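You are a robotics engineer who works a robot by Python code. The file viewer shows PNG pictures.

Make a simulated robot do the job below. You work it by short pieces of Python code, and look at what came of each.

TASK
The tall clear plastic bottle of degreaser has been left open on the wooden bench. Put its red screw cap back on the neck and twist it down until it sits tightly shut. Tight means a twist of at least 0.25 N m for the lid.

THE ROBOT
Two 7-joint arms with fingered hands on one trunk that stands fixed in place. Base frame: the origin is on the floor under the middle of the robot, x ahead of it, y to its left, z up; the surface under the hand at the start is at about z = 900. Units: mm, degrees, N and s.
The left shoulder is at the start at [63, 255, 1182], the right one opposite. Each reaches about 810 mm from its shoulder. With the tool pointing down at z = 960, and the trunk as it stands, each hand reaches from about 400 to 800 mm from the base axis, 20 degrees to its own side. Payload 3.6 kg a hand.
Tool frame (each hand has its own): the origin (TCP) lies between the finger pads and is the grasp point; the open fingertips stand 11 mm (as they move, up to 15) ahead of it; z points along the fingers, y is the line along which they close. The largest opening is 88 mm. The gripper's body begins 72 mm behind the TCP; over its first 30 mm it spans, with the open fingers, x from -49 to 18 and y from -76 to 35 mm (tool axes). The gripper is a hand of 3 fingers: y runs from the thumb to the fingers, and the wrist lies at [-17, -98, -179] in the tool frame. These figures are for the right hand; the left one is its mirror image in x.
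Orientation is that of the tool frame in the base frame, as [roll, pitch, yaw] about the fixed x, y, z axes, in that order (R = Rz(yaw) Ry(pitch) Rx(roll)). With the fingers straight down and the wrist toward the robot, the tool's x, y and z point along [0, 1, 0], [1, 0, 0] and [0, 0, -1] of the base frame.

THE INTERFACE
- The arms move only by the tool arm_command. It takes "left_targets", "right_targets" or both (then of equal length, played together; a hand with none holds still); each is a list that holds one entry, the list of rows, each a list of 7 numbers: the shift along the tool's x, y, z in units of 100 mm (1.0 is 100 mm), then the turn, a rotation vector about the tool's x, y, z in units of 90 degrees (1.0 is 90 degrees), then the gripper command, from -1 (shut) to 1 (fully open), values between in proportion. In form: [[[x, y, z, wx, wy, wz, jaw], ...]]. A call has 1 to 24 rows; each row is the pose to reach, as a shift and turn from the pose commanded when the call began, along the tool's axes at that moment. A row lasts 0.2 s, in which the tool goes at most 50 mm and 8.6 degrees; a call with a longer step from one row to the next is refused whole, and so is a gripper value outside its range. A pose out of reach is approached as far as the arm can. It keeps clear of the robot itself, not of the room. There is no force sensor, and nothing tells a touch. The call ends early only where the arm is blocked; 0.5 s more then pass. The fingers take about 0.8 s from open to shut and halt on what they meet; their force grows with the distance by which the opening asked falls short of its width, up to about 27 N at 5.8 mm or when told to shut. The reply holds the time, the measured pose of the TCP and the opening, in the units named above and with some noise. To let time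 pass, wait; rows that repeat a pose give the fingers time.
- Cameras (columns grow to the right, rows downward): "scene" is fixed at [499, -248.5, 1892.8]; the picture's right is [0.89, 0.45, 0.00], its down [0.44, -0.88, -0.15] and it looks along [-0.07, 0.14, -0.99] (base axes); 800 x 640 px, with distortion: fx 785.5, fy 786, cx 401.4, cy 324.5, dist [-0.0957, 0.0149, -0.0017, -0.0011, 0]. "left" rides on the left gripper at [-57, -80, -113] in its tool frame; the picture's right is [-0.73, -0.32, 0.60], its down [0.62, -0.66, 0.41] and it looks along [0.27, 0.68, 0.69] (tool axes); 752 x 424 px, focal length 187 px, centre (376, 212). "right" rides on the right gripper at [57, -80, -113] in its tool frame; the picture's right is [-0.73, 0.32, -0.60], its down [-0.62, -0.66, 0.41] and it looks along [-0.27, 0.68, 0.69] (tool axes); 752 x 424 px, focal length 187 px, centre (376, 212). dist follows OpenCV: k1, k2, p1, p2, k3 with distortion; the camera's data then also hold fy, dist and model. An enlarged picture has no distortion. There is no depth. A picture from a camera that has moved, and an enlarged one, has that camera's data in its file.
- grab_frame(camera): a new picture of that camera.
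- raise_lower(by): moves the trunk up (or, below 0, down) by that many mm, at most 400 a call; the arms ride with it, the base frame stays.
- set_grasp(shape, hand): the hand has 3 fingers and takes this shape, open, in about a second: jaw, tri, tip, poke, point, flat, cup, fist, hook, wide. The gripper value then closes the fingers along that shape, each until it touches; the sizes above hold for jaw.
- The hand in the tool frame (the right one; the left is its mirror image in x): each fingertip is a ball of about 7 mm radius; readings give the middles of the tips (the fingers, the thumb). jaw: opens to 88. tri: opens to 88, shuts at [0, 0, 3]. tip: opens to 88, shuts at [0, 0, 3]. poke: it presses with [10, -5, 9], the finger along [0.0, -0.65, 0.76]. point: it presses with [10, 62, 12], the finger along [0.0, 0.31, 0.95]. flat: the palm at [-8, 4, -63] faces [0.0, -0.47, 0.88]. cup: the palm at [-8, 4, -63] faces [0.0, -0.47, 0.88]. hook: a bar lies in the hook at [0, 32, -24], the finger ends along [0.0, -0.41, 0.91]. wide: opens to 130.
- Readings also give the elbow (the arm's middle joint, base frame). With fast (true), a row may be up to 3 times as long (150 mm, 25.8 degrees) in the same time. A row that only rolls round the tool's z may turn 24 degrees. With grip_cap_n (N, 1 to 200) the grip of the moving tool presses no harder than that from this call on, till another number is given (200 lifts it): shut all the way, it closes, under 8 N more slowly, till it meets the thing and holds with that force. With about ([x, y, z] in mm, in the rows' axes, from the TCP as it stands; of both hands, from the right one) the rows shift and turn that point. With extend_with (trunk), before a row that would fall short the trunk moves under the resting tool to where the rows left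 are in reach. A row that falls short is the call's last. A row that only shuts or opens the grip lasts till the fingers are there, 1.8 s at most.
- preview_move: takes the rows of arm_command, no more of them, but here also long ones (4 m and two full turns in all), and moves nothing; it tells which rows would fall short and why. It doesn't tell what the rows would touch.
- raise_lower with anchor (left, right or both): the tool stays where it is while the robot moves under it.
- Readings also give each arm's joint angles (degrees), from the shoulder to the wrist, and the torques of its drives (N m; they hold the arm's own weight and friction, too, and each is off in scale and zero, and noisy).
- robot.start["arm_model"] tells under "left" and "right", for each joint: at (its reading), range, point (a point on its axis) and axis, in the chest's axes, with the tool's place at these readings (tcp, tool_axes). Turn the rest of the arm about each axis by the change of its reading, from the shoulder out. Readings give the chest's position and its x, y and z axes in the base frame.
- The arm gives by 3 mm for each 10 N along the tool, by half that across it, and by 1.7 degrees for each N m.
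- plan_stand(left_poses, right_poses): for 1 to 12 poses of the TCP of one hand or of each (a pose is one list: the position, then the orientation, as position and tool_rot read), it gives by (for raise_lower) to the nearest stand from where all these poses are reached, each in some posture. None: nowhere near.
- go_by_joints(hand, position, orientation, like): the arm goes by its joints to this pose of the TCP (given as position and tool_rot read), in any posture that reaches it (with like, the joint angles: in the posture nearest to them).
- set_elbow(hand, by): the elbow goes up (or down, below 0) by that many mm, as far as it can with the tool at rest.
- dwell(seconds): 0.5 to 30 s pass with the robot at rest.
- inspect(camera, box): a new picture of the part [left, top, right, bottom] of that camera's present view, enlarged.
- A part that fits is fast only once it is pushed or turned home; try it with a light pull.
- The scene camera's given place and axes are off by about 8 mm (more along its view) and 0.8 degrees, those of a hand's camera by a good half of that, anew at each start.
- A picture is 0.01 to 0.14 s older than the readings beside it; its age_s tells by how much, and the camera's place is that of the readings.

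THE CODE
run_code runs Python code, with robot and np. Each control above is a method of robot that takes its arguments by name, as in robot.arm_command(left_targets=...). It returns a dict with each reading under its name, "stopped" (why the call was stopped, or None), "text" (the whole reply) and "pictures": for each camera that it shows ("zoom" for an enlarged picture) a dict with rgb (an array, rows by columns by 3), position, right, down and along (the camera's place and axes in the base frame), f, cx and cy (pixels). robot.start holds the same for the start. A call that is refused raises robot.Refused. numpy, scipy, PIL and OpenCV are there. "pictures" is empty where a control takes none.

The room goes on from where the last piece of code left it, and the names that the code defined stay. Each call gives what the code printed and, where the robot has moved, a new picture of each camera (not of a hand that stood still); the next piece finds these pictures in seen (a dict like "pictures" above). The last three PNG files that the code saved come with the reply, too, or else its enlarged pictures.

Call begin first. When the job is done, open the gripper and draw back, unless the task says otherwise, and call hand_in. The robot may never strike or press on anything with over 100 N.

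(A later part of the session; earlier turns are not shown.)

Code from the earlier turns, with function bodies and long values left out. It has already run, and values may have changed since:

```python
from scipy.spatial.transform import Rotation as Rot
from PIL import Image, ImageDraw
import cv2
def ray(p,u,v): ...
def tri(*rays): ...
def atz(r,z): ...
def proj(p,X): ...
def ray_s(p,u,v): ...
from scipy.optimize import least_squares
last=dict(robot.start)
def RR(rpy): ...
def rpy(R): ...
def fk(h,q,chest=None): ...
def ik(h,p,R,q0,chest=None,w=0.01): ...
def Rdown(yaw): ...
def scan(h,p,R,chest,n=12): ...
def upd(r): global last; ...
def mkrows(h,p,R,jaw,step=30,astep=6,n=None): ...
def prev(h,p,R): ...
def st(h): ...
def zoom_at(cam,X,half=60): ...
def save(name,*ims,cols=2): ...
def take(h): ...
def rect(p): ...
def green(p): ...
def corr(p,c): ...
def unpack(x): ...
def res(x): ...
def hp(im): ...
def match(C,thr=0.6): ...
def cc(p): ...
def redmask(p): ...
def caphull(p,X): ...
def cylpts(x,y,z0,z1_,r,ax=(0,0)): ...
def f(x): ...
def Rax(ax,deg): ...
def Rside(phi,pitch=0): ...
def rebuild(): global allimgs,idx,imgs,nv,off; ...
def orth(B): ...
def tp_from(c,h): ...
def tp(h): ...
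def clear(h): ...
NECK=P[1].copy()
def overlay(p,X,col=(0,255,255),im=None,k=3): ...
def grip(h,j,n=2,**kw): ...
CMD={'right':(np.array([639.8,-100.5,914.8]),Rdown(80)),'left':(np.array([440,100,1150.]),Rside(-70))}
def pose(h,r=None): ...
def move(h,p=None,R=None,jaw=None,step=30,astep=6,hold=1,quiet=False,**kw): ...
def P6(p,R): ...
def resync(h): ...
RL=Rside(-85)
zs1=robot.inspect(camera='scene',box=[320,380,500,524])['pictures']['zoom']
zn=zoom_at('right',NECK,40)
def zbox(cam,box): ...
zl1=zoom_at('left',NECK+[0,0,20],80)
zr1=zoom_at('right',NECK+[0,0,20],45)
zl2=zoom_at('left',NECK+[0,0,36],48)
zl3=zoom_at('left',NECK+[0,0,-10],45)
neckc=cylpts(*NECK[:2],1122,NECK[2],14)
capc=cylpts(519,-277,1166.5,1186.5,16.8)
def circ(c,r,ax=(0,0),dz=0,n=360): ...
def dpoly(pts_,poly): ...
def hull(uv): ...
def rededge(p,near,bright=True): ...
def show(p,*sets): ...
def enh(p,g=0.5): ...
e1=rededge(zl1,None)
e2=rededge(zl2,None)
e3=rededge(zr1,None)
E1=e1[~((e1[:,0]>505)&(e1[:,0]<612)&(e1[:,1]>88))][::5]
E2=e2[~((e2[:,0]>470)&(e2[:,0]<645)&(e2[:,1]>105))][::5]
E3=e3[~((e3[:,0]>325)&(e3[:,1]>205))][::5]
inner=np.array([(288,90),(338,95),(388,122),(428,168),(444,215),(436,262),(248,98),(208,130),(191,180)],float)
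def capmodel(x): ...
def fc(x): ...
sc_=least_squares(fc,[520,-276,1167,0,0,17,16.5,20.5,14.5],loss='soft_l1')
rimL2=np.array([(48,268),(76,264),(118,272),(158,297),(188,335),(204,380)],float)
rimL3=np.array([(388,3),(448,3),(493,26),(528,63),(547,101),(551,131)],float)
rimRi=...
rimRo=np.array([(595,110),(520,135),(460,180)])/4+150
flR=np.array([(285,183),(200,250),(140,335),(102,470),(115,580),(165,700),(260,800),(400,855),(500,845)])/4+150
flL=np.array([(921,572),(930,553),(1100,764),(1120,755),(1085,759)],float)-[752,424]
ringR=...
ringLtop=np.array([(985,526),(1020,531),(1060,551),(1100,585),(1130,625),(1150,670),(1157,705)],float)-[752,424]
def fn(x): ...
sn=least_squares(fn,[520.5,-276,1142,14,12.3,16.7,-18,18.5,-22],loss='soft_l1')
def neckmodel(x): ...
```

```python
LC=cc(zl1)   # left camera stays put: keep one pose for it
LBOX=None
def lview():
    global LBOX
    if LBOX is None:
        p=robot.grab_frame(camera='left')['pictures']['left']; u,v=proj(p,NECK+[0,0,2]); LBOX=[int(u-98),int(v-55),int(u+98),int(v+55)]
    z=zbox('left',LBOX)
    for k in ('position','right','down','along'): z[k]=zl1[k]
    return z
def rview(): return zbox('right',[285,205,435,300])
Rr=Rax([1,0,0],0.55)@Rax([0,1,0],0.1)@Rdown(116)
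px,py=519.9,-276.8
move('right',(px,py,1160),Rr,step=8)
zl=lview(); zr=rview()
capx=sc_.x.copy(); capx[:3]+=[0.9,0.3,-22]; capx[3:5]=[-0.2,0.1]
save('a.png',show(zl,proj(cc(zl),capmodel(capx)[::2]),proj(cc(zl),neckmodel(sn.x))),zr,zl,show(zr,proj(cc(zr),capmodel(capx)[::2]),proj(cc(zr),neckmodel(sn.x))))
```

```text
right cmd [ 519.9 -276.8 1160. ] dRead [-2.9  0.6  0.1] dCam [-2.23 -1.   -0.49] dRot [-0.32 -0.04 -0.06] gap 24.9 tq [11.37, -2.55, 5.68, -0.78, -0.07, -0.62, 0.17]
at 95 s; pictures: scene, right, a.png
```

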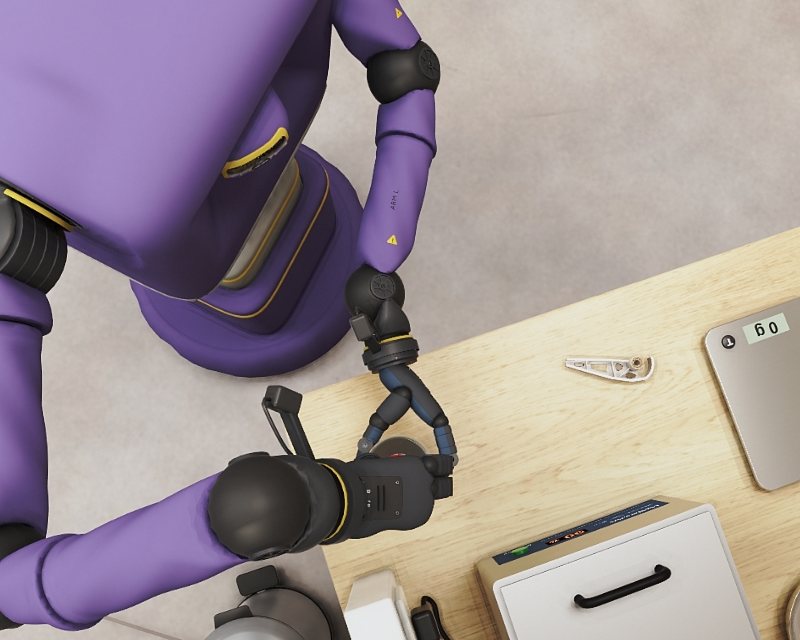

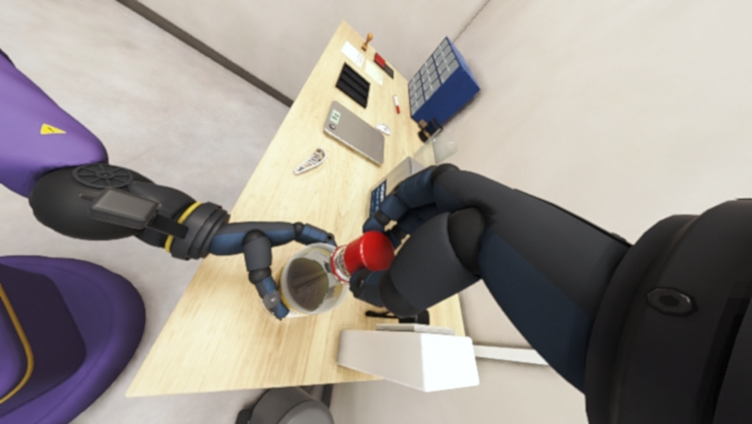

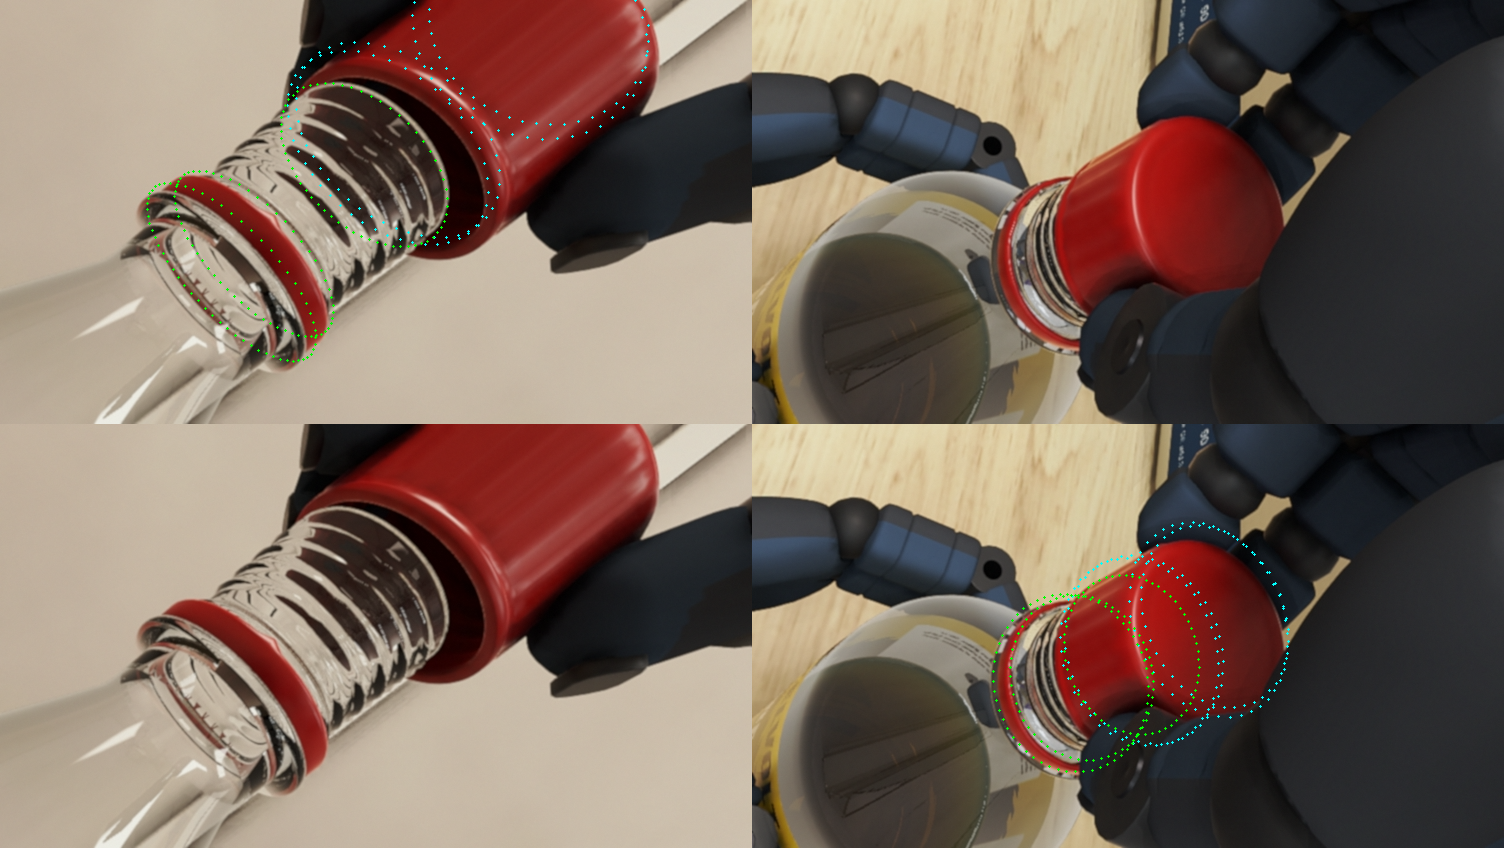

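```python
gdir=RL[:,1].copy()
def sq(X,c,s,s2=1.0):
    d=X-c; pdir=np.cross([0,0,1],gdir)
    return X+np.outer(d@gdir,gdir)*(s-1)+np.outer(d@pdir,pdir)*(s2-1)
def ncirc(x,r,dz=0,n=180): return sq(circ(x[:3],r,x[10:12],dz,n),x[:3],x[9])
def ringm(x): return np.r_[ncirc(x,x[5],x[6]),ncirc(x,x[5],x[6]-3)]
def fn(x):
    o=[dpoly(rimL2,proj(cc(zl2),ncirc(x,x[3]))),dpoly(rimL3,proj(cc(zl3),ncirc(x,x[3]))),
       dpoly(rimRo,proj(cc(zr1),ncirc(x,x[3]))),dpoly(rimRi,proj(cc(zr1),ncirc(x,x[4])))]
    ring=ringm(x)
    o+=[dpoly(ringR,hull(proj(cc(zr1),ring))),dpoly(ringLtop,hull(proj(cc(zl3),ring)))]
    fl=np.r_[ncirc(x,x[7],x[8]),ncirc(x,x[7],x[8]-1.2)]
    o+=[dpoly(flR,hull(proj(cc(zr1),fl))),dpoly(flL,hull(proj(cc(zl3),fl))),x[10:12]/1.0,[(x[9]-0.96)/0.02]]
    return np.concatenate(o)
sn=least_squares(fn,[520.5,-276,1142,14.5,12.3,16.7,-18,18.5,-22,0.96,0,0],loss='soft_l1'); print('neck',sn.x,sn.x[9],np.sqrt(np.mean(sn.fun**2)))
NX_=sn.x.copy()
def neckmodel(x): return np.r_[ncirc(x,x[3],0,60),ncirc(x,x[5],x[6],60),ncirc(x,x[7],x[8],60)]
def rededges(p):
    im=p['rgb'].astype(int)
    m=((im[...,0]>1.6*im[...,1])&(im[...,0]>1.5*im[...,2])&(im[...,0]>12)).astype(np.uint8)
    m=cv2.morphologyEx(m,cv2.MORPH_OPEN,np.ones((4,4),np.uint8))
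    cs,_=cv2.findContours(m,cv2.RETR_EXTERNAL,cv2.CHAIN_APPROX_NONE)
    c=np.concatenate([k[:,0] for k in cs if len(k)>60]).astype(float)+0.5
    H,W=m.shape; return c[(c[:,0]>3)&(c[:,1]>3)&(c[:,0]<W-3)&(c[:,1]<H-3)]
CAPS=sc_.x.copy()
# cap pose in the right camera's frame (from the reference pair)
c0=cc(zr1); B0=np.stack([c0[k] for k in ('right','down','along')],1)
capInCam=B0.T@(CAPS[:3]-c0['position']); axInCam=B0.T@Rot.from_rotvec([*np.radians(CAPS[3:5]),0]).apply([0,0,1])
def sdist(pts_,poly):
    P_=poly.astype(np.float32).reshape(-1,1,2)
    return np.array([cv2.pointPolygonTest(P_,(float(a),float(b)),True) for a,b in pts_])
def estimate(zl,zr,guess,showname='a.png'):
    cl=cc(zl); cr=cc(zr); B=np.stack([cr[k] for k in ('right','down','along')],1)
    a=B@axInCam; ax=np.degrees([-a[1],a[0]])
    EL=rededges(zl)[::4]; ER=rededges(zr)[::3]
    def capx(c): x=CAPS.copy(); x[:3]=c; x[3:5]=ax; return x
    def camr(c): q=dict(cr); q['position']=c-B@capInCam; return q
    c=np.array(guess,float)
    for tol in (22,12,6,4):
        hl=hull(proj(cl,capmodel(capx(c)))); dl=sdist(EL,hl)
        nk=hull(proj(cl,np.r_[ncirc(NX_,15.5,0),ncirc(NX_,18,-24)]))
        el=EL[(abs(dl)<tol)&(sdist(EL,nk)<-4)]
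        hr=hull(proj(camr(c),ringm(NX_))); dr=sdist(ER,hr)
        er=ER[(dr<min(tol,5))&(dr>-tol)&(sdist(ER,hull(proj(camr(c),capmodel(capx(c)))))<-6)]
        def fe(c): return np.r_[sdist(el,hull(proj(cl,capmodel(capx(c))))),sdist(er,hull(proj(camr(c),ringm(NX_)))),(c-guess)/5]
        c=least_squares(fe,c,loss='cauchy',f_scale=2,diff_step=None,x_scale=1,jac='3-point' if False else lambda c:np.stack([(fe(c+d)-fe(c-d))/0.2 for d in np.eye(3)*0.1],1)).x
    print('cap bottom - neck rim',c-NX_[:3],'tilt',ax,'n',len(el),len(er),'rms',np.sqrt(np.mean(fe(c)**2)).round(2))
    if showname: save(showname,show(zl,proj(cl,capmodel(capx(c))[::2]),proj(cl,neckmodel(NX_)),el),show(zr,proj(camr(c),capmodel(capx(c))[::2]),proj(camr(c),neckmodel(NX_)),er),zl,zr)
    return c
print('ref',CAPS[:3]-NX_[:3])
c=estimate(zl,zr,np.array([518.8,-277,1145]))
```

```text
neck [ 520.5  -276.   1142.     14.5    12.3    16.7   -18.     18.5   -22.
    0.97    0.      0.  ] 0.9691869412237648 5.251928211456902
ref [-0.75  0.02 25.17]
cap bottom - neck rim [-1.37 -1.63  2.83] tilt [-0.34  0.26] n 87 79 rms 1.59
at 95 s; pictures: a.png
```

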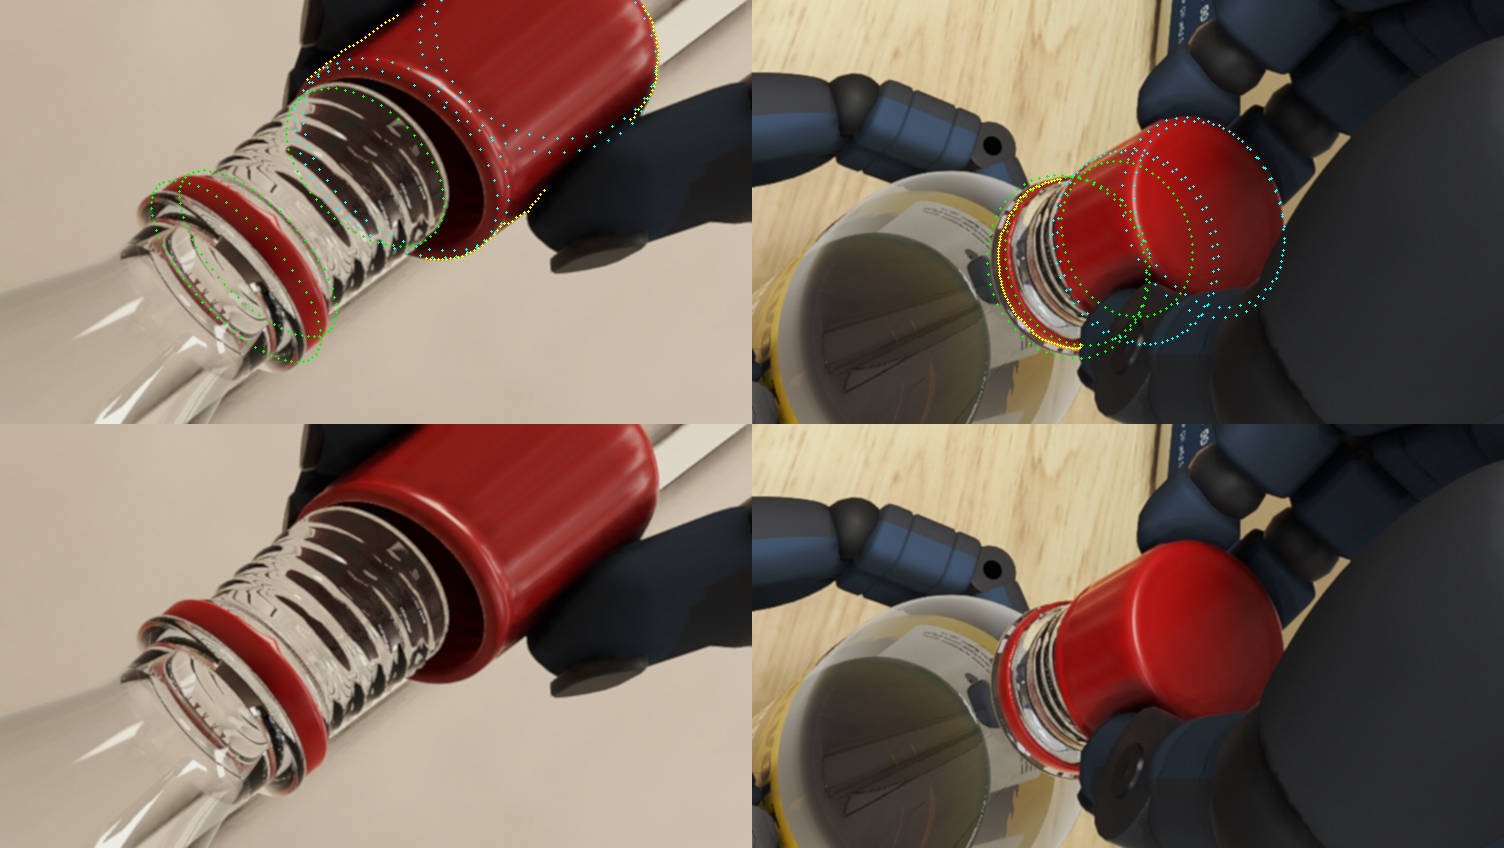

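```python
def hull(uv): return uv[cv2.convexHull(uv.astype(np.float32),returnPoints=False)[:,0]]
def lsq(fun,x0,steps,**kw):
    st_=np.array(steps,float)
    return least_squares(fun,x0,x_scale=st_,jac=lambda x:np.stack([(fun(x+d)-fun(x-d))/(2*d.sum()) for d in np.diag(st_*0.2)],1),**kw)
sc_=lsq(fc,[519.7,-276,1167,0,0,17,16.5,20.5,15],[.1,.1,.1,.2,.2,.1,.1,.1,.1],loss='soft_l1'); print('cap',sc_.x,np.sqrt(np.mean(sc_.fun**2)))
sn=lsq(fn,[520.5,-276,1142,14.5,12.3,16.7,-18,18.5,-22,0.96,0,0],[.1]*9+[.005,.2,.2],loss='soft_l1'); print('neck',sn.x,sn.x[9],np.sqrt(np.mean(sn.fun**2)))
NX_=sn.x.copy(); CAPS=sc_.x.copy()
capInCam=B0.T@(CAPS[:3]-c0['position']); axInCam=B0.T@Rot.from_rotvec([*np.radians(CAPS[3:5]),0]).apply([0,0,1])
print('ref',CAPS[:3]-NX_[:3])
save('b.png',*[show(z,proj(cc(z),capmodel(sc_.x)[::2]),proj(cc(z),neckmodel(sn.x))) for z in (zl1,zr1,zl2,zl3)])
c=estimate(zl,zr,np.array([518.8,-277,1145]))
```

```text
cap [ 520.03 -276.2  1167.41   -1.     -0.22   17.52   16.39   22.82   15.56] 2.156212577457322
neck [ 520.96 -275.6  1142.91   14.15   12.84   16.97  -20.14   17.76  -24.26
    0.98   -0.      0.23] 0.9824284949426548 2.2588705885053075
ref [-0.92 -0.6  24.51]
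cap bottom - neck rim [-1.92 -1.73  1.57] tilt [-0.58  0.05] n 84 77 rms 1.28
at 95 s; pictures: b.png, a.png
```

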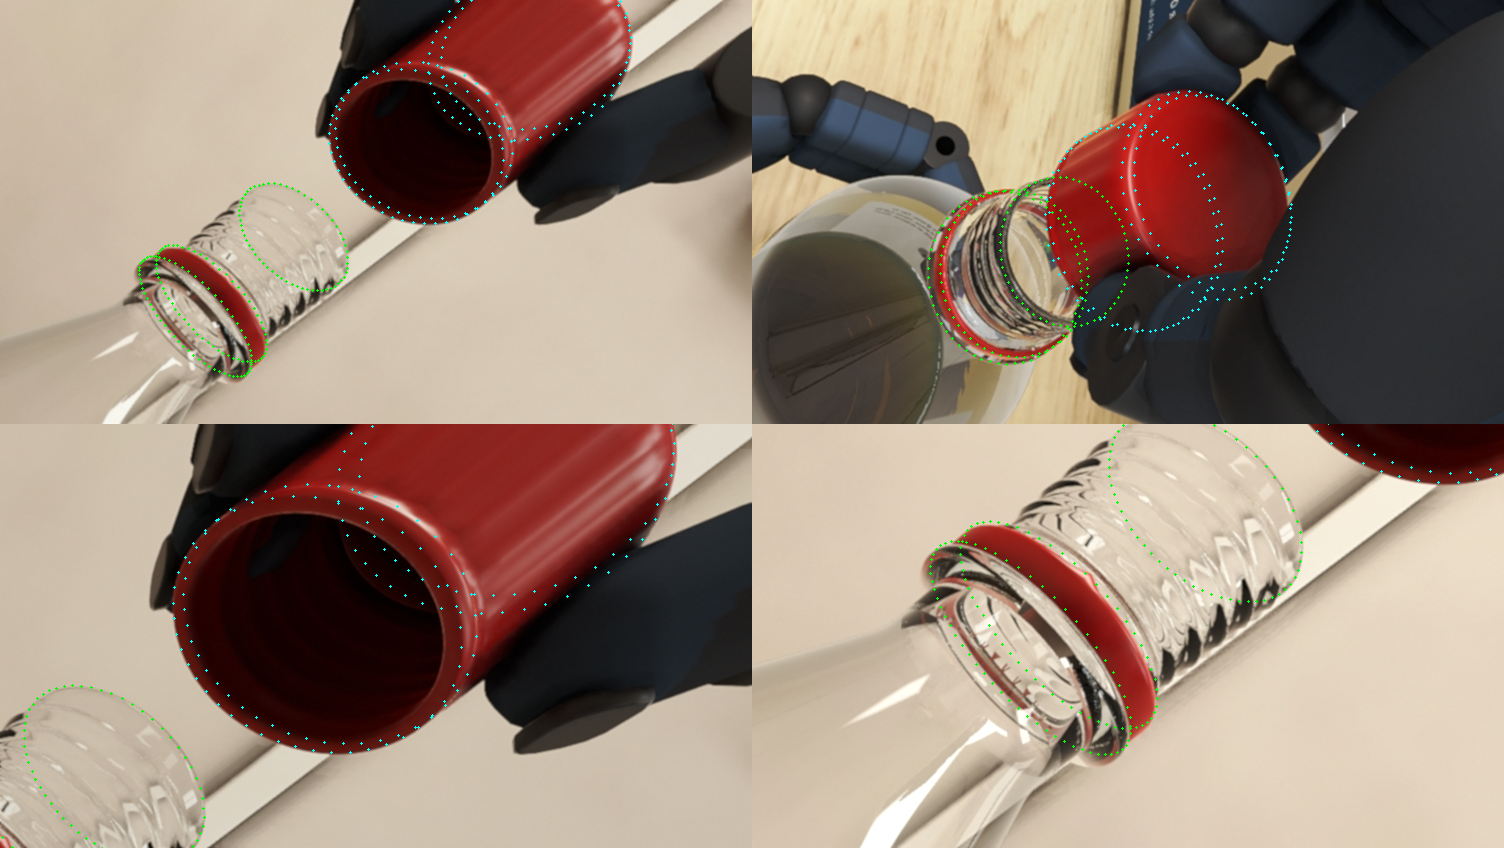

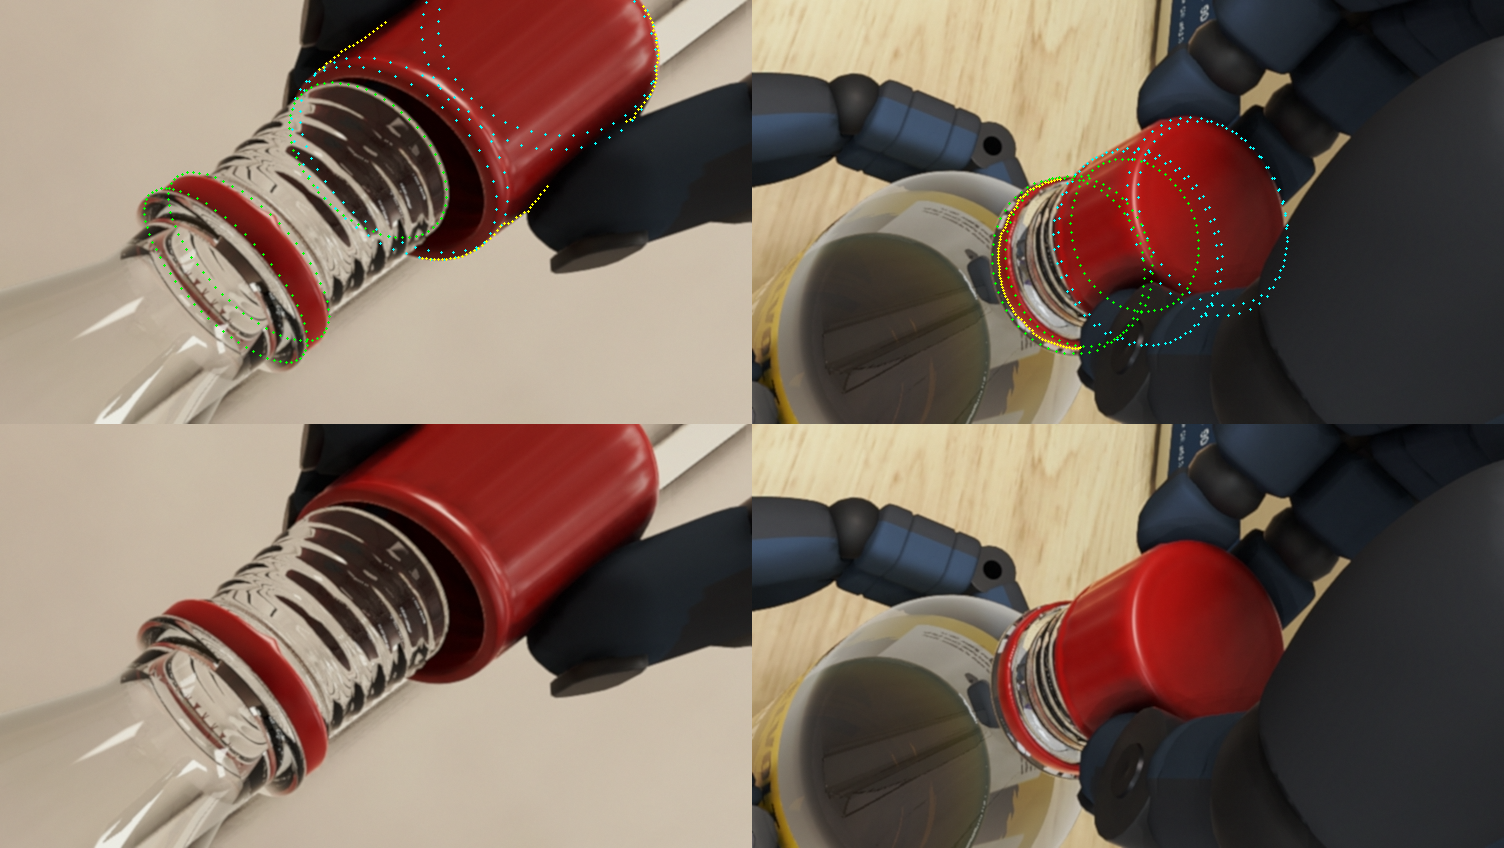

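```python
Rr=Rax([1,0,0],0.3)@Rr
move('right',CMD['right'][0]+[1.8,1.6,0.3],Rr,hold=2)
zl=lview(); zr=rview(); c=estimate(zl,zr,c+[1.8,1.6,0.3])
```

```text
right cmd [ 521.7 -275.2 1160.3] dRead [-2.3 -0.1  0.4] dCam [-0.44 -0.62 -1.86] dRot [-0.1  -0.01  0.02] gap 24.9 tq [11.58, -3.55, 5.18, -1.1, -0.14, -0.63, 0.14]
cap bottom - neck rim [ 0.66 -0.01  1.79] tilt [-0.08  0.07] n 83 81 rms 1.26
at 95 s; pictures: scene, a.png
```

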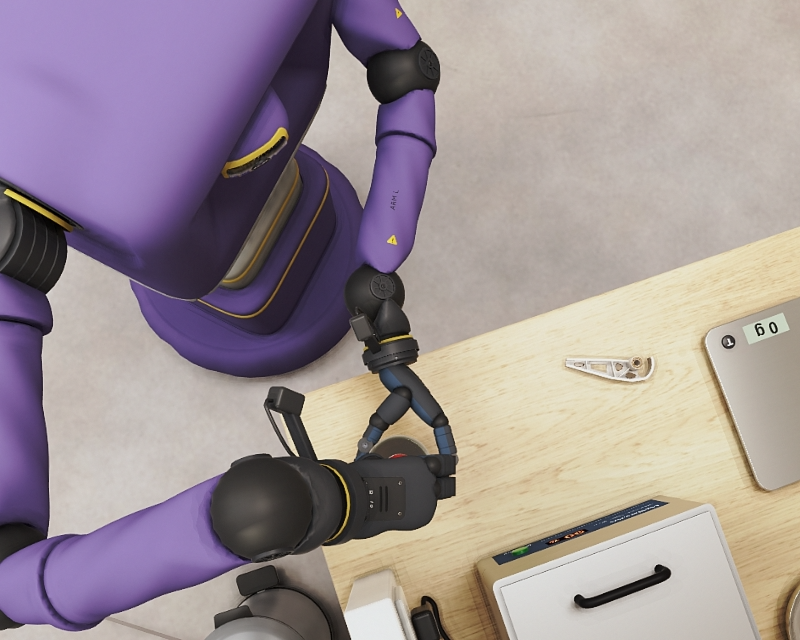

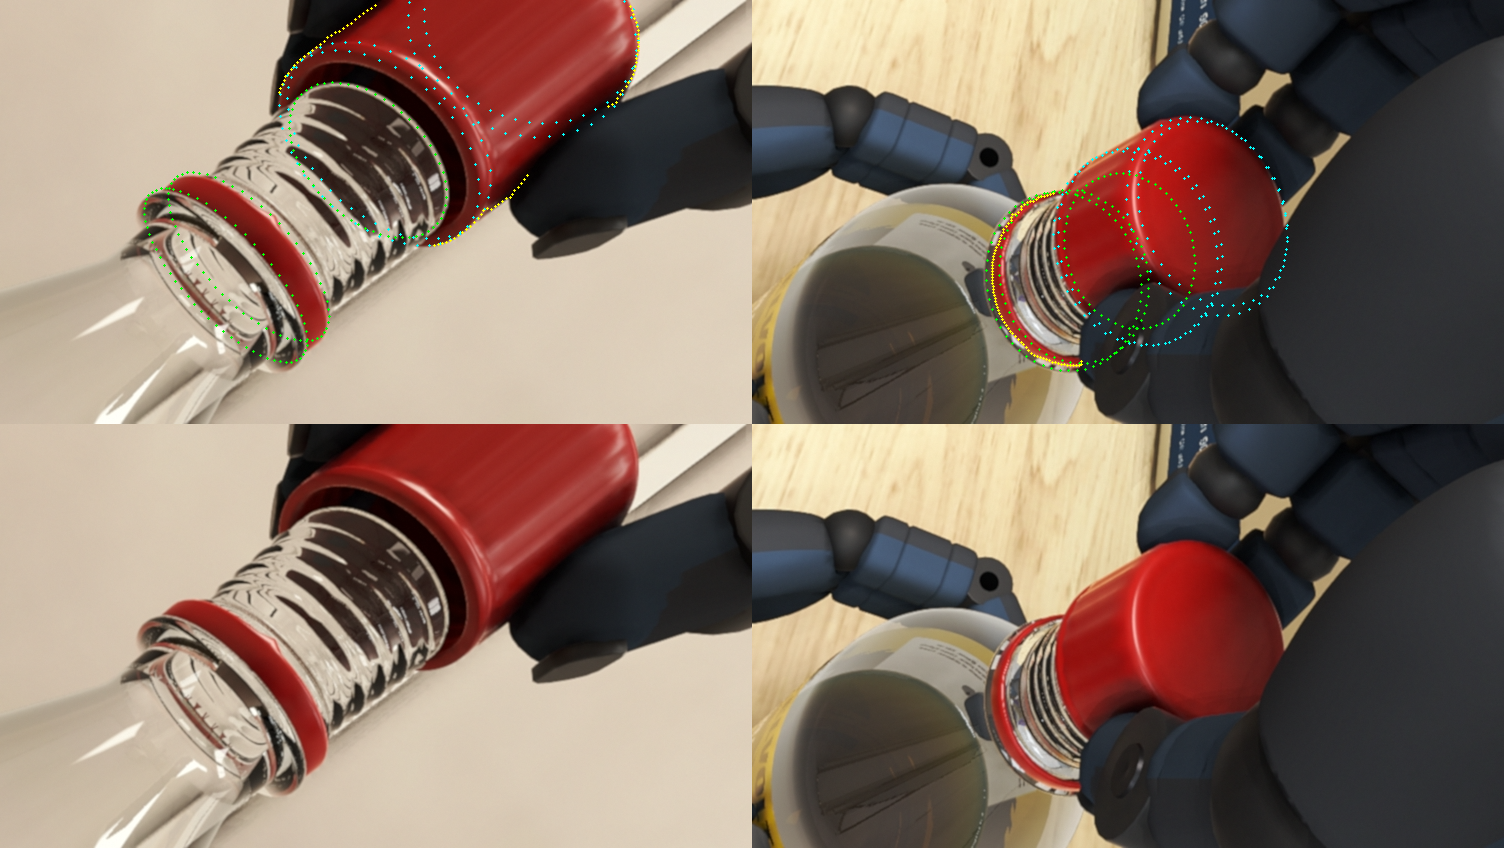

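```python
move('right',CMD['right'][0]+[0,0,-4.5],hold=2,step=2.5)
zl=lview(); zr=rview(); c=estimate(zl,zr,c+[-0.5,0,-4.5],'a.png')
if np.hypot(*(c-NX_[:3])[:2])<1.3 and c[2]-NX_[2]<-1.5:
    move('right',CMD['right'][0]+[0,0,-4],hold=2,step=2)
    zl=lview(); zr=rview(); c=estimate(zl,zr,c+[0,0,-4],'b.png')
```

```text
right cmd [ 521.7 -275.2 1155.8] dRead [-0.3  0.7  2.7] dCam [1.23 1.33 1.32] dRot [-0.06 -0.16  0.02] gap 24.9 tq [9.18, -3.37, 3.76, -1.37, -0.23, -0.36, 0.13]
cap bottom - neck rim [1.95 1.1  0.24] tilt [ 0.14 -0.07] n 68 79 rms 1.16
at 96 s; pictures: scene, a.png
```

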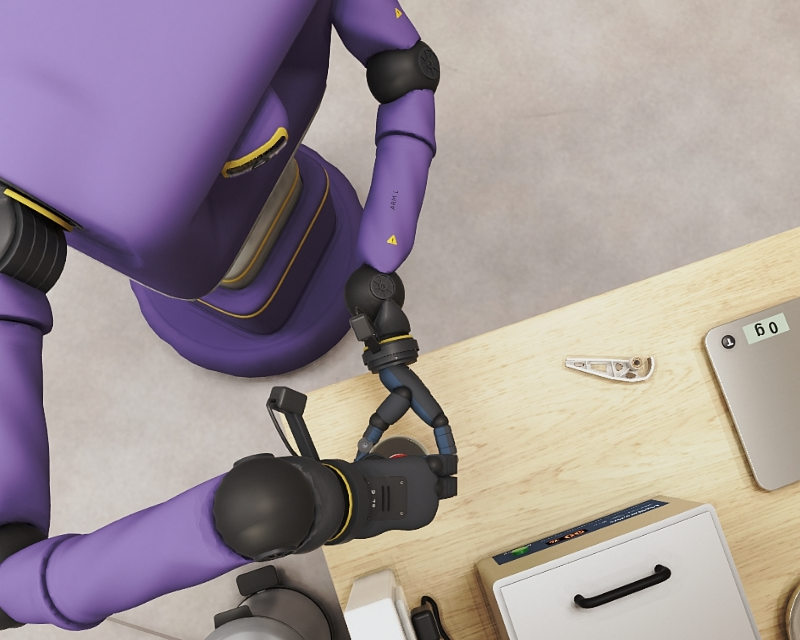

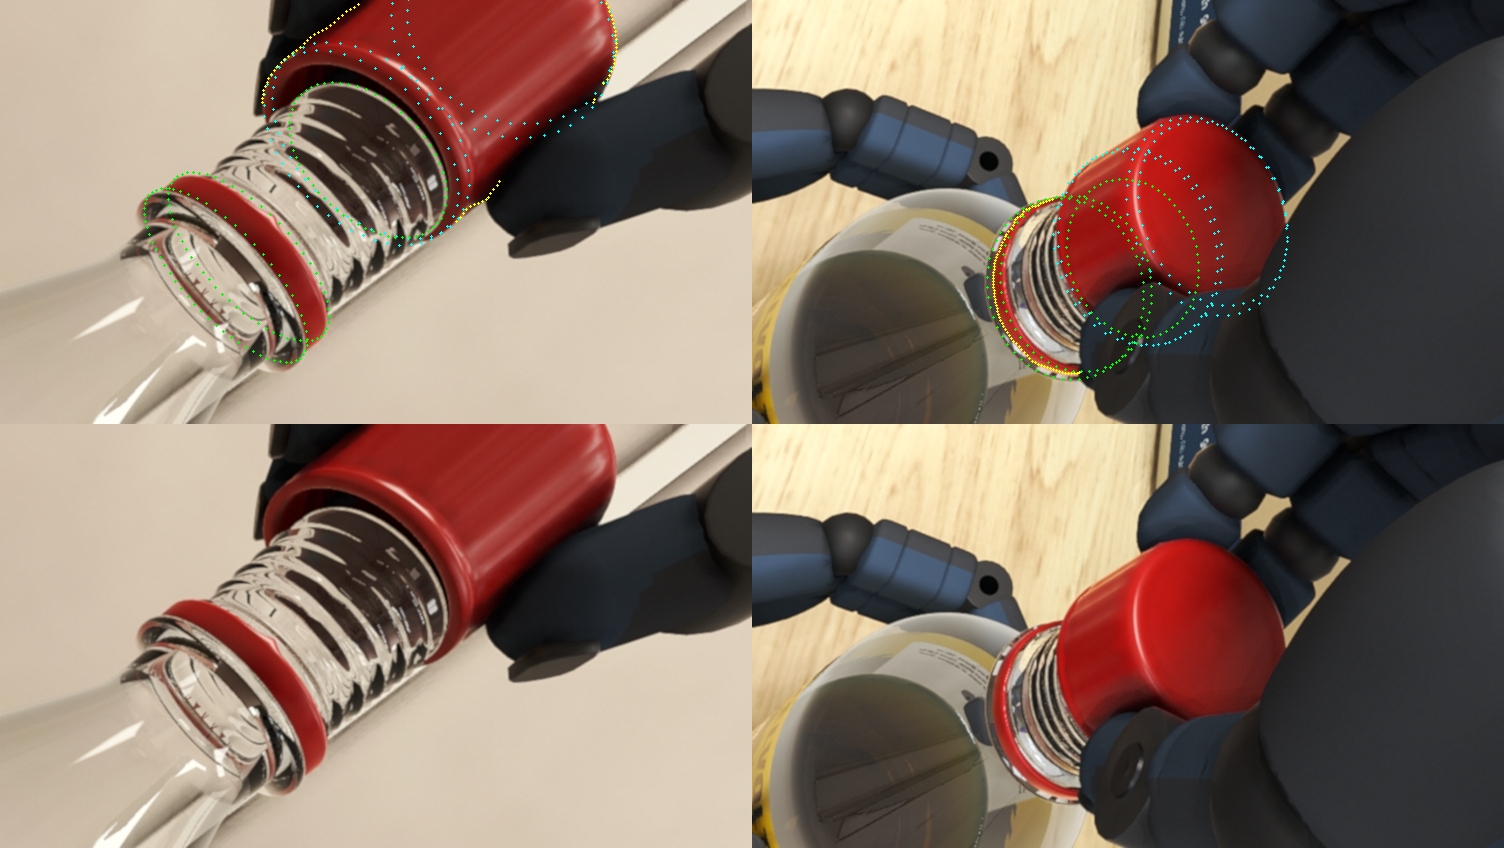

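```python
move('right',CMD['right'][0]+[-0.8,-0.6,4.5],hold=2,step=2.5)
zl=lview(); zr=rview(); c=estimate(zl,zr,c+[-1,-1,1.5],None)
for k in range(3):
    upd(robot.dwell(seconds=1.0)); print(last['right_position'],tp('right')[0],last['right_joint torques'])
    zl=lview(); zr=rview(); c=estimate(zl,zr,c,'a.png')
```

```text
right cmd [ 520.9 -275.8 1160.3] dRead [-0.1 -0.2 -0.2] dCam [ 1.55  0.12 -0.33] dRot [-0.11 -0.1   0.06] gap 24.9 tq [11.64, -3.46, 5.38, -1.2, -0.14, -0.69, 0.21]
cap bottom - neck rim [ 1.1  -0.52  2.49] tilt [ 0.   -0.08] n 78 85 rms 1.16
[520.8, -275.9, 1160.3] [ 522.49 -275.62 1160.11] [10.98, -2.99, 5.33, -1.01, -0.15, -0.75, 0.16]
cap bottom - neck rim [ 1.09 -0.48  2.6 ] tilt [ 0.02 -0.1 ] n 81 87 rms 1.17
[520.8, -275.9, 1160.3] [ 522.48 -275.63 1160.1 ] [11.28, -2.79, 5.31, -1.07, -0.1, -0.78, 0.16]
cap bottom - neck rim [ 1.11 -0.5   2.56] tilt [ 0.02 -0.1 ] n 82 85 rms 1.14
[520.8, -276.0, 1160.3] [ 522.49 -275.63 1160.1 ] [11.22, -2.72, 5.24, -1.03, -0.12, -0.78, 0.17]
cap bottom - neck rim [ 1.11 -0.5   2.57] tilt [ 0.03 -0.1 ] n 80 86 rms 1.14
at 100 s; pictures: scene, a.png
```

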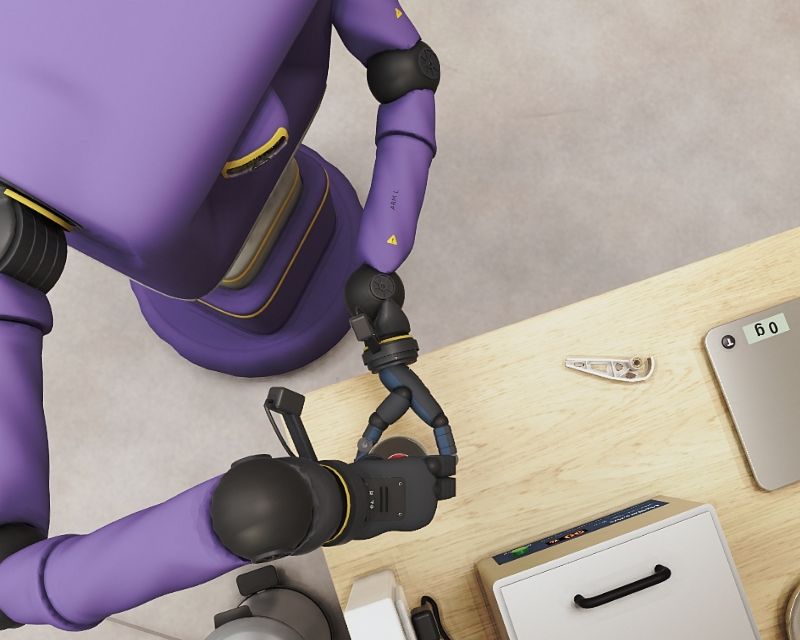

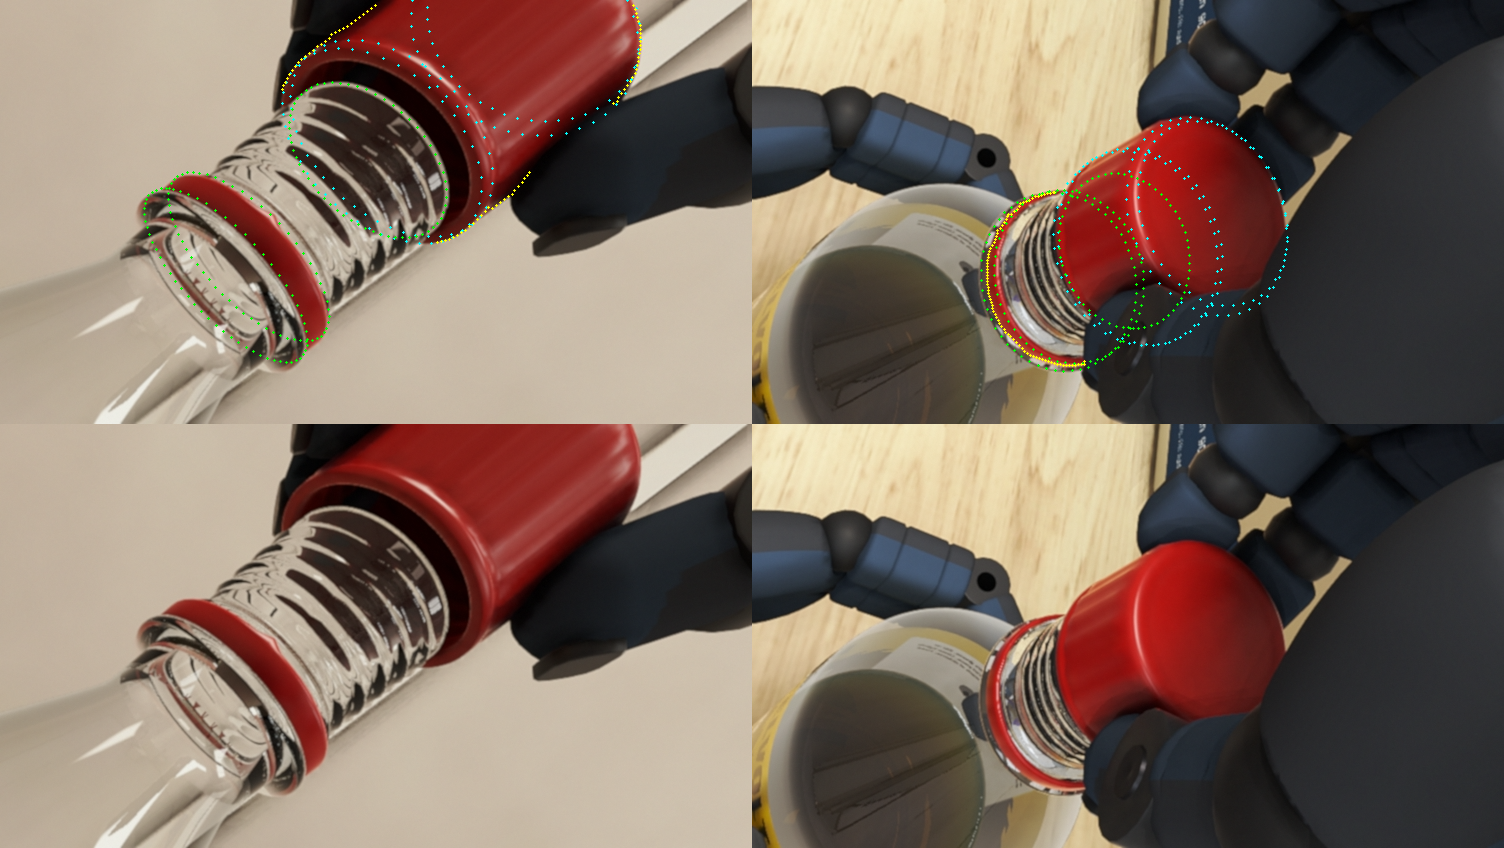

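```python
log=[]
def servo(n,dz=0.8,tol=0.7,zmin=-6,maxlag=2.2):
    global c,zl,zr
    for k in range(n):
        e=c-NX_[:3]; lag=e[2]-(CMD['right'][0][2]-1158.1)
        if e[2]<zmin or lag>maxlag: print('stop: z',e[2].round(2),'lag',lag.round(2)); break
        d=np.r_[-0.6*e[:2],-dz if np.hypot(*e[:2])<tol else 0]
        move('right',CMD['right'][0]+d,hold=1,quiet=True)
        print('cmd',CMD['right'][0],'tq',last['right_joint torques'][:4],end=' ')
        zl=lview(); zr=rview(); c=estimate(zl,zr,c+d,'a.png')
servo(14)
```

```text
cmd [ 520.23 -275.5  1160.3 ] tq [10.45, -2.3, 5.55, -0.77] cap bottom - neck rim [ 0.57 -0.44  2.16] tilt [ 0.09 -0.01] n 85 84 rms 1.15
cmd [ 519.89 -275.24 1160.3 ] tq [11.7, -3.53, 5.33, -1.0] cap bottom - neck rim [0.81 0.06 2.49] tilt [-0.08  0.02] n 79 84 rms 1.12
cmd [ 519.41 -275.27 1160.3 ] tq [10.59, -2.46, 5.28, -0.75] cap bottom - neck rim [-0.18  1.16  2.21] tilt [-0.01 -0.04] n 80 78 rms 1.12
cmd [ 519.51 -275.97 1160.3 ] tq [10.77, -2.57, 5.39, -0.74] cap bottom - neck rim [-0.73 -1.32  2.57] tilt [ 0.01 -0.13] n 84 83 rms 1.32
cmd [ 519.95 -275.18 1160.3 ] tq [11.28, -2.35, 5.26, -0.68] cap bottom - neck rim [0.02 0.07 2.44] tilt [-0.04 -0.01] n 82 81 rms 1.19
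cmd [ 519.94 -275.22 1159.5 ] tq [10.72, -3.48, 5.02, -0.92] cap bottom - neck rim [0.09 0.47 2.04] tilt [-0.02 -0.01] n 82 81 rms 1.16
cmd [ 519.88 -275.51 1158.7 ] tq [10.75, -2.32, 5.15, -0.85] cap bottom - neck rim [-0.41  0.75  1.46] tilt [0.05 0.05] n 84 77 rms 1.24
cmd [ 520.13 -275.96 1158.7 ] tq [10.76, -3.47, 5.12, -1.09] cap bottom - neck rim [0.35 0.28 0.9 ] tilt [-0.   -0.04] n 85 79 rms 1.26
cmd [ 519.92 -276.13 1157.9 ] tq [10.83, -2.22, 5.33, -0.73] cap bottom - neck rim [-0.14  0.57  0.43] tilt [-0.01 -0.04] n 86 75 rms 1.35
cmd [ 520.   -276.47 1157.1 ] tq [10.63, -3.21, 5.0, -1.18] cap bottom - neck rim [ 0.47 -0.38 -0.38] tilt [ 0.03 -0.01] n 84 79 rms 1.37
cmd [ 519.72 -276.24 1156.3 ] tq [10.79, -2.66, 5.34, -0.83] cap bottom - neck rim [-1.18  0.11 -1.14] tilt [-0.05 -0.03] n 87 71 rms 1.41
cmd [ 520.43 -276.3  1156.3 ] tq [11.58, -3.38, 5.27, -1.14] cap bottom - neck rim [-0.21  0.21 -1.29] tilt [ 0.05 -0.08] n 83 75 rms 1.37
cmd [ 520.55 -276.43 1155.5 ] tq [10.59, -3.45, 5.1, -0.86] cap bottom - neck rim [ 0.69 -0.15 -1.7 ] tilt [ 0.01 -0.03] n 83 78 rms 1.4
cmd [ 520.13 -276.34 1155.5 ] tq [10.57, -2.24, 5.49, -0.67] cap bottom - neck rim [ 0.12  0.08 -2.31] tilt [-0.02 -0.03] n 84 74 rms 1.37
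at 108 s; pictures: scene, right, a.png
```

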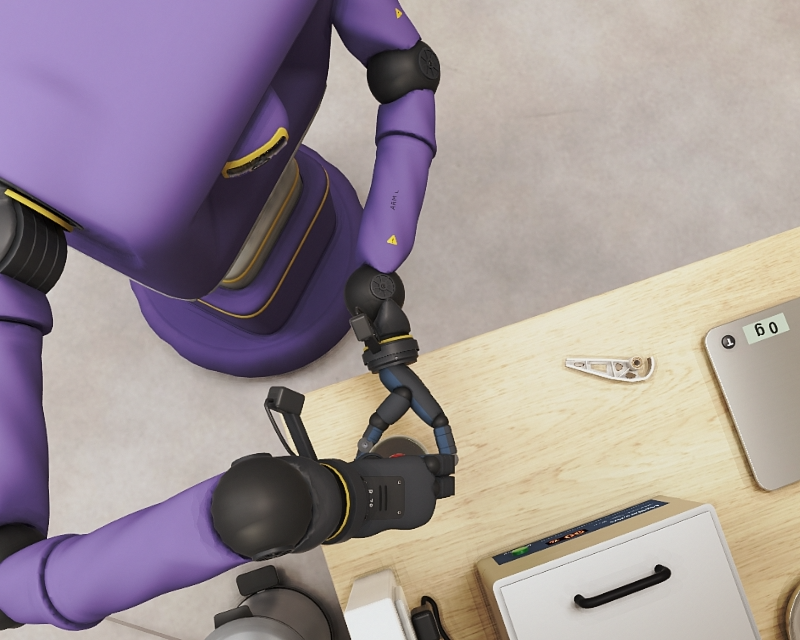

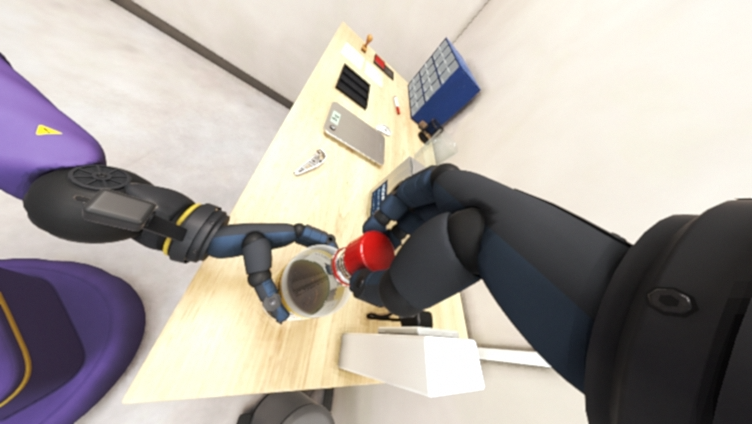

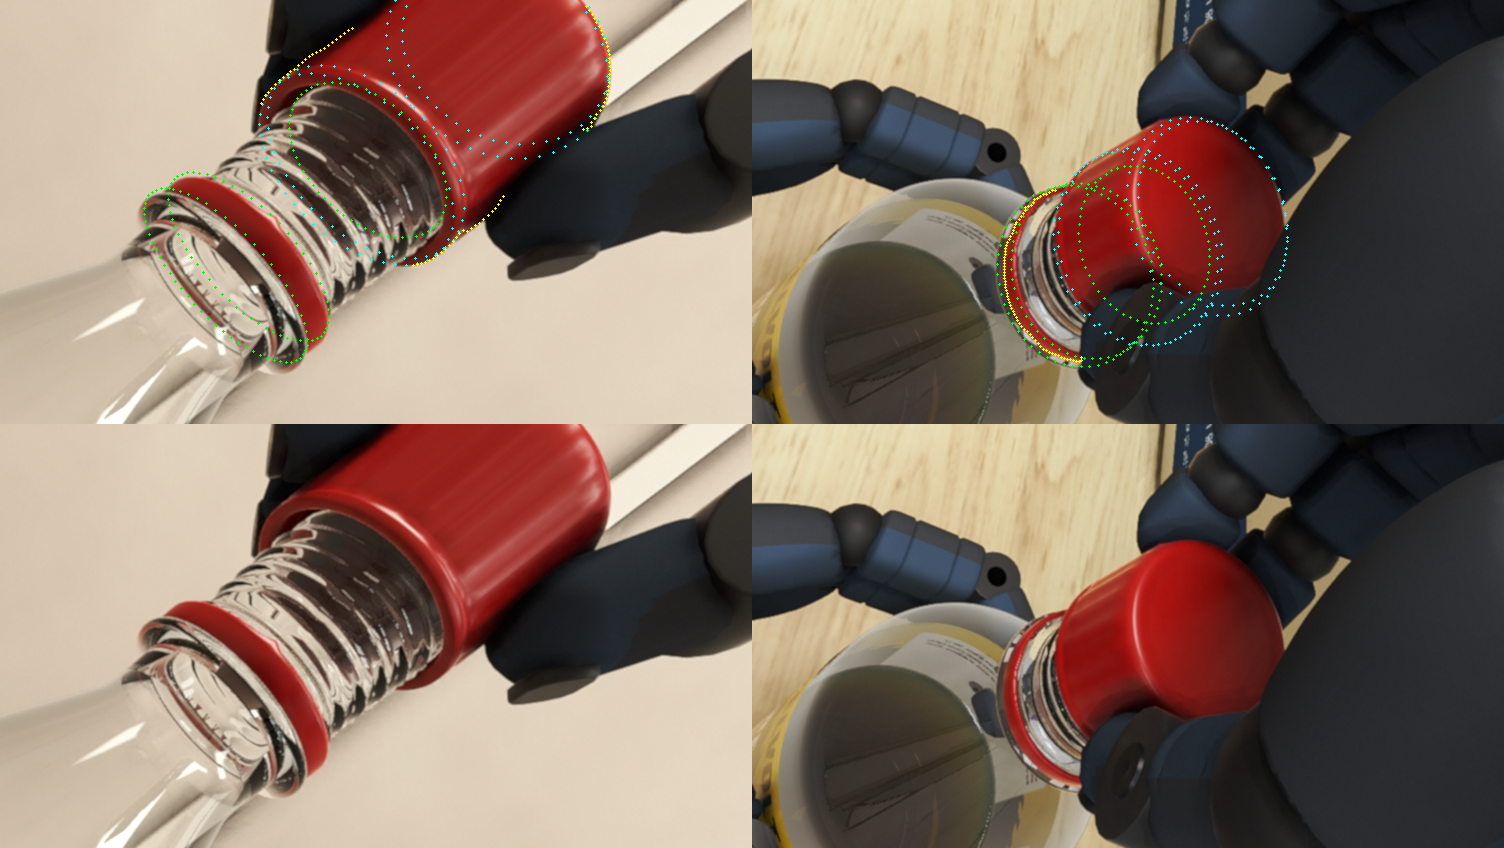

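```python
for k in range(12):
    e=c-NX_[:3]; lag=e[2]-(CMD['right'][0][2]-1158.1)
    if lag>1.6 or e[2]<-19: print('stop: z',e[2].round(2),'lag',lag.round(2)); break
    tgt=np.array([520.2,-276.3,CMD['right'][0][2]-1.5])
    move('right',tgt,hold=1,quiet=True)
    print('cmd',CMD['right'][0][2].round(1),'tq',last['right_joint torques'],end=' ')
    zl=lview(); zr=rview(); c=estimate(zl,zr,c+[0,0,-1.0],'a.png')
```

```text
cmd 1154.0 tq [10.72, -3.22, 5.11, -0.96, -0.15, -0.75, 0.18] cap bottom - neck rim [ 0.47  0.46 -2.94] tilt [-0.01 -0.02] n 86 73 rms 1.47
cmd 1152.5 tq [10.89, -2.94, 5.32, -0.89, -0.12, -0.84, 0.16] cap bottom - neck rim [ 0.65  0.65 -4.76] tilt [-0.03 -0.01] n 88 72 rms 1.5
cmd 1151.0 tq [10.94, -2.29, 5.23, -0.79, -0.09, -0.91, 0.18] cap bottom - neck rim [ 0.73  0.83 -6.43] tilt [-0.05  0.09] n 87 66 rms 1.4
cmd 1149.5 tq [10.65, -2.67, 5.11, -0.87, -0.14, -0.87, 0.19] cap bottom - neck rim [ 0.45  0.78 -7.29] tilt [ 0.04 -0.05] n 91 67 rms 1.43
cmd 1148.0 tq [10.63, -3.38, 5.22, -0.35, -0.19, -0.89, 0.18] cap bottom - neck rim [ 0.59  0.55 -9.58] tilt [0.04 0.  ] n 91 64 rms 1.45
cmd 1146.5 tq [10.75, -2.28, 5.1, -0.66, -0.07, -0.77, 0.14] cap bottom - neck rim [  0.21   0.7  -11.32] tilt [ 0.02 -0.01] n 115 58 rms 1.35
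cmd 1145.0 tq [10.67, -1.81, 5.44, -0.6, -0.22, -0.88, 0.17] cap bottom - neck rim [  0.46   0.63 -12.35] tilt [0.03 0.05] n 99 58 rms 1.14
cmd 1143.5 tq [10.65, -2.07, 5.35, -0.57, -0.05, -0.83, 0.19] cap bottom - neck rim [  0.14   0.03 -15.14] tilt [ 0.02 -0.  ] n 106 53 rms 1.36
cmd 1142.0 tq [9.75, -3.5, 4.27, -0.7, 0.05, -0.4, 0.17] cap bottom - neck rim [  0.05   0.21 -15.26] tilt [ 0.06 -0.13] n 101 54 rms 1.31
cmd 1140.5 tq [9.41, -2.99, 4.28, -0.27, 0.15, -0.45, 0.17] cap bottom - neck rim [ -0.09   0.16 -15.27] tilt [ 0.05 -0.12] n 104 53 rms 1.35
stop: z -15.27 lag 2.33
at 114 s; pictures: scene, right, a.png
```

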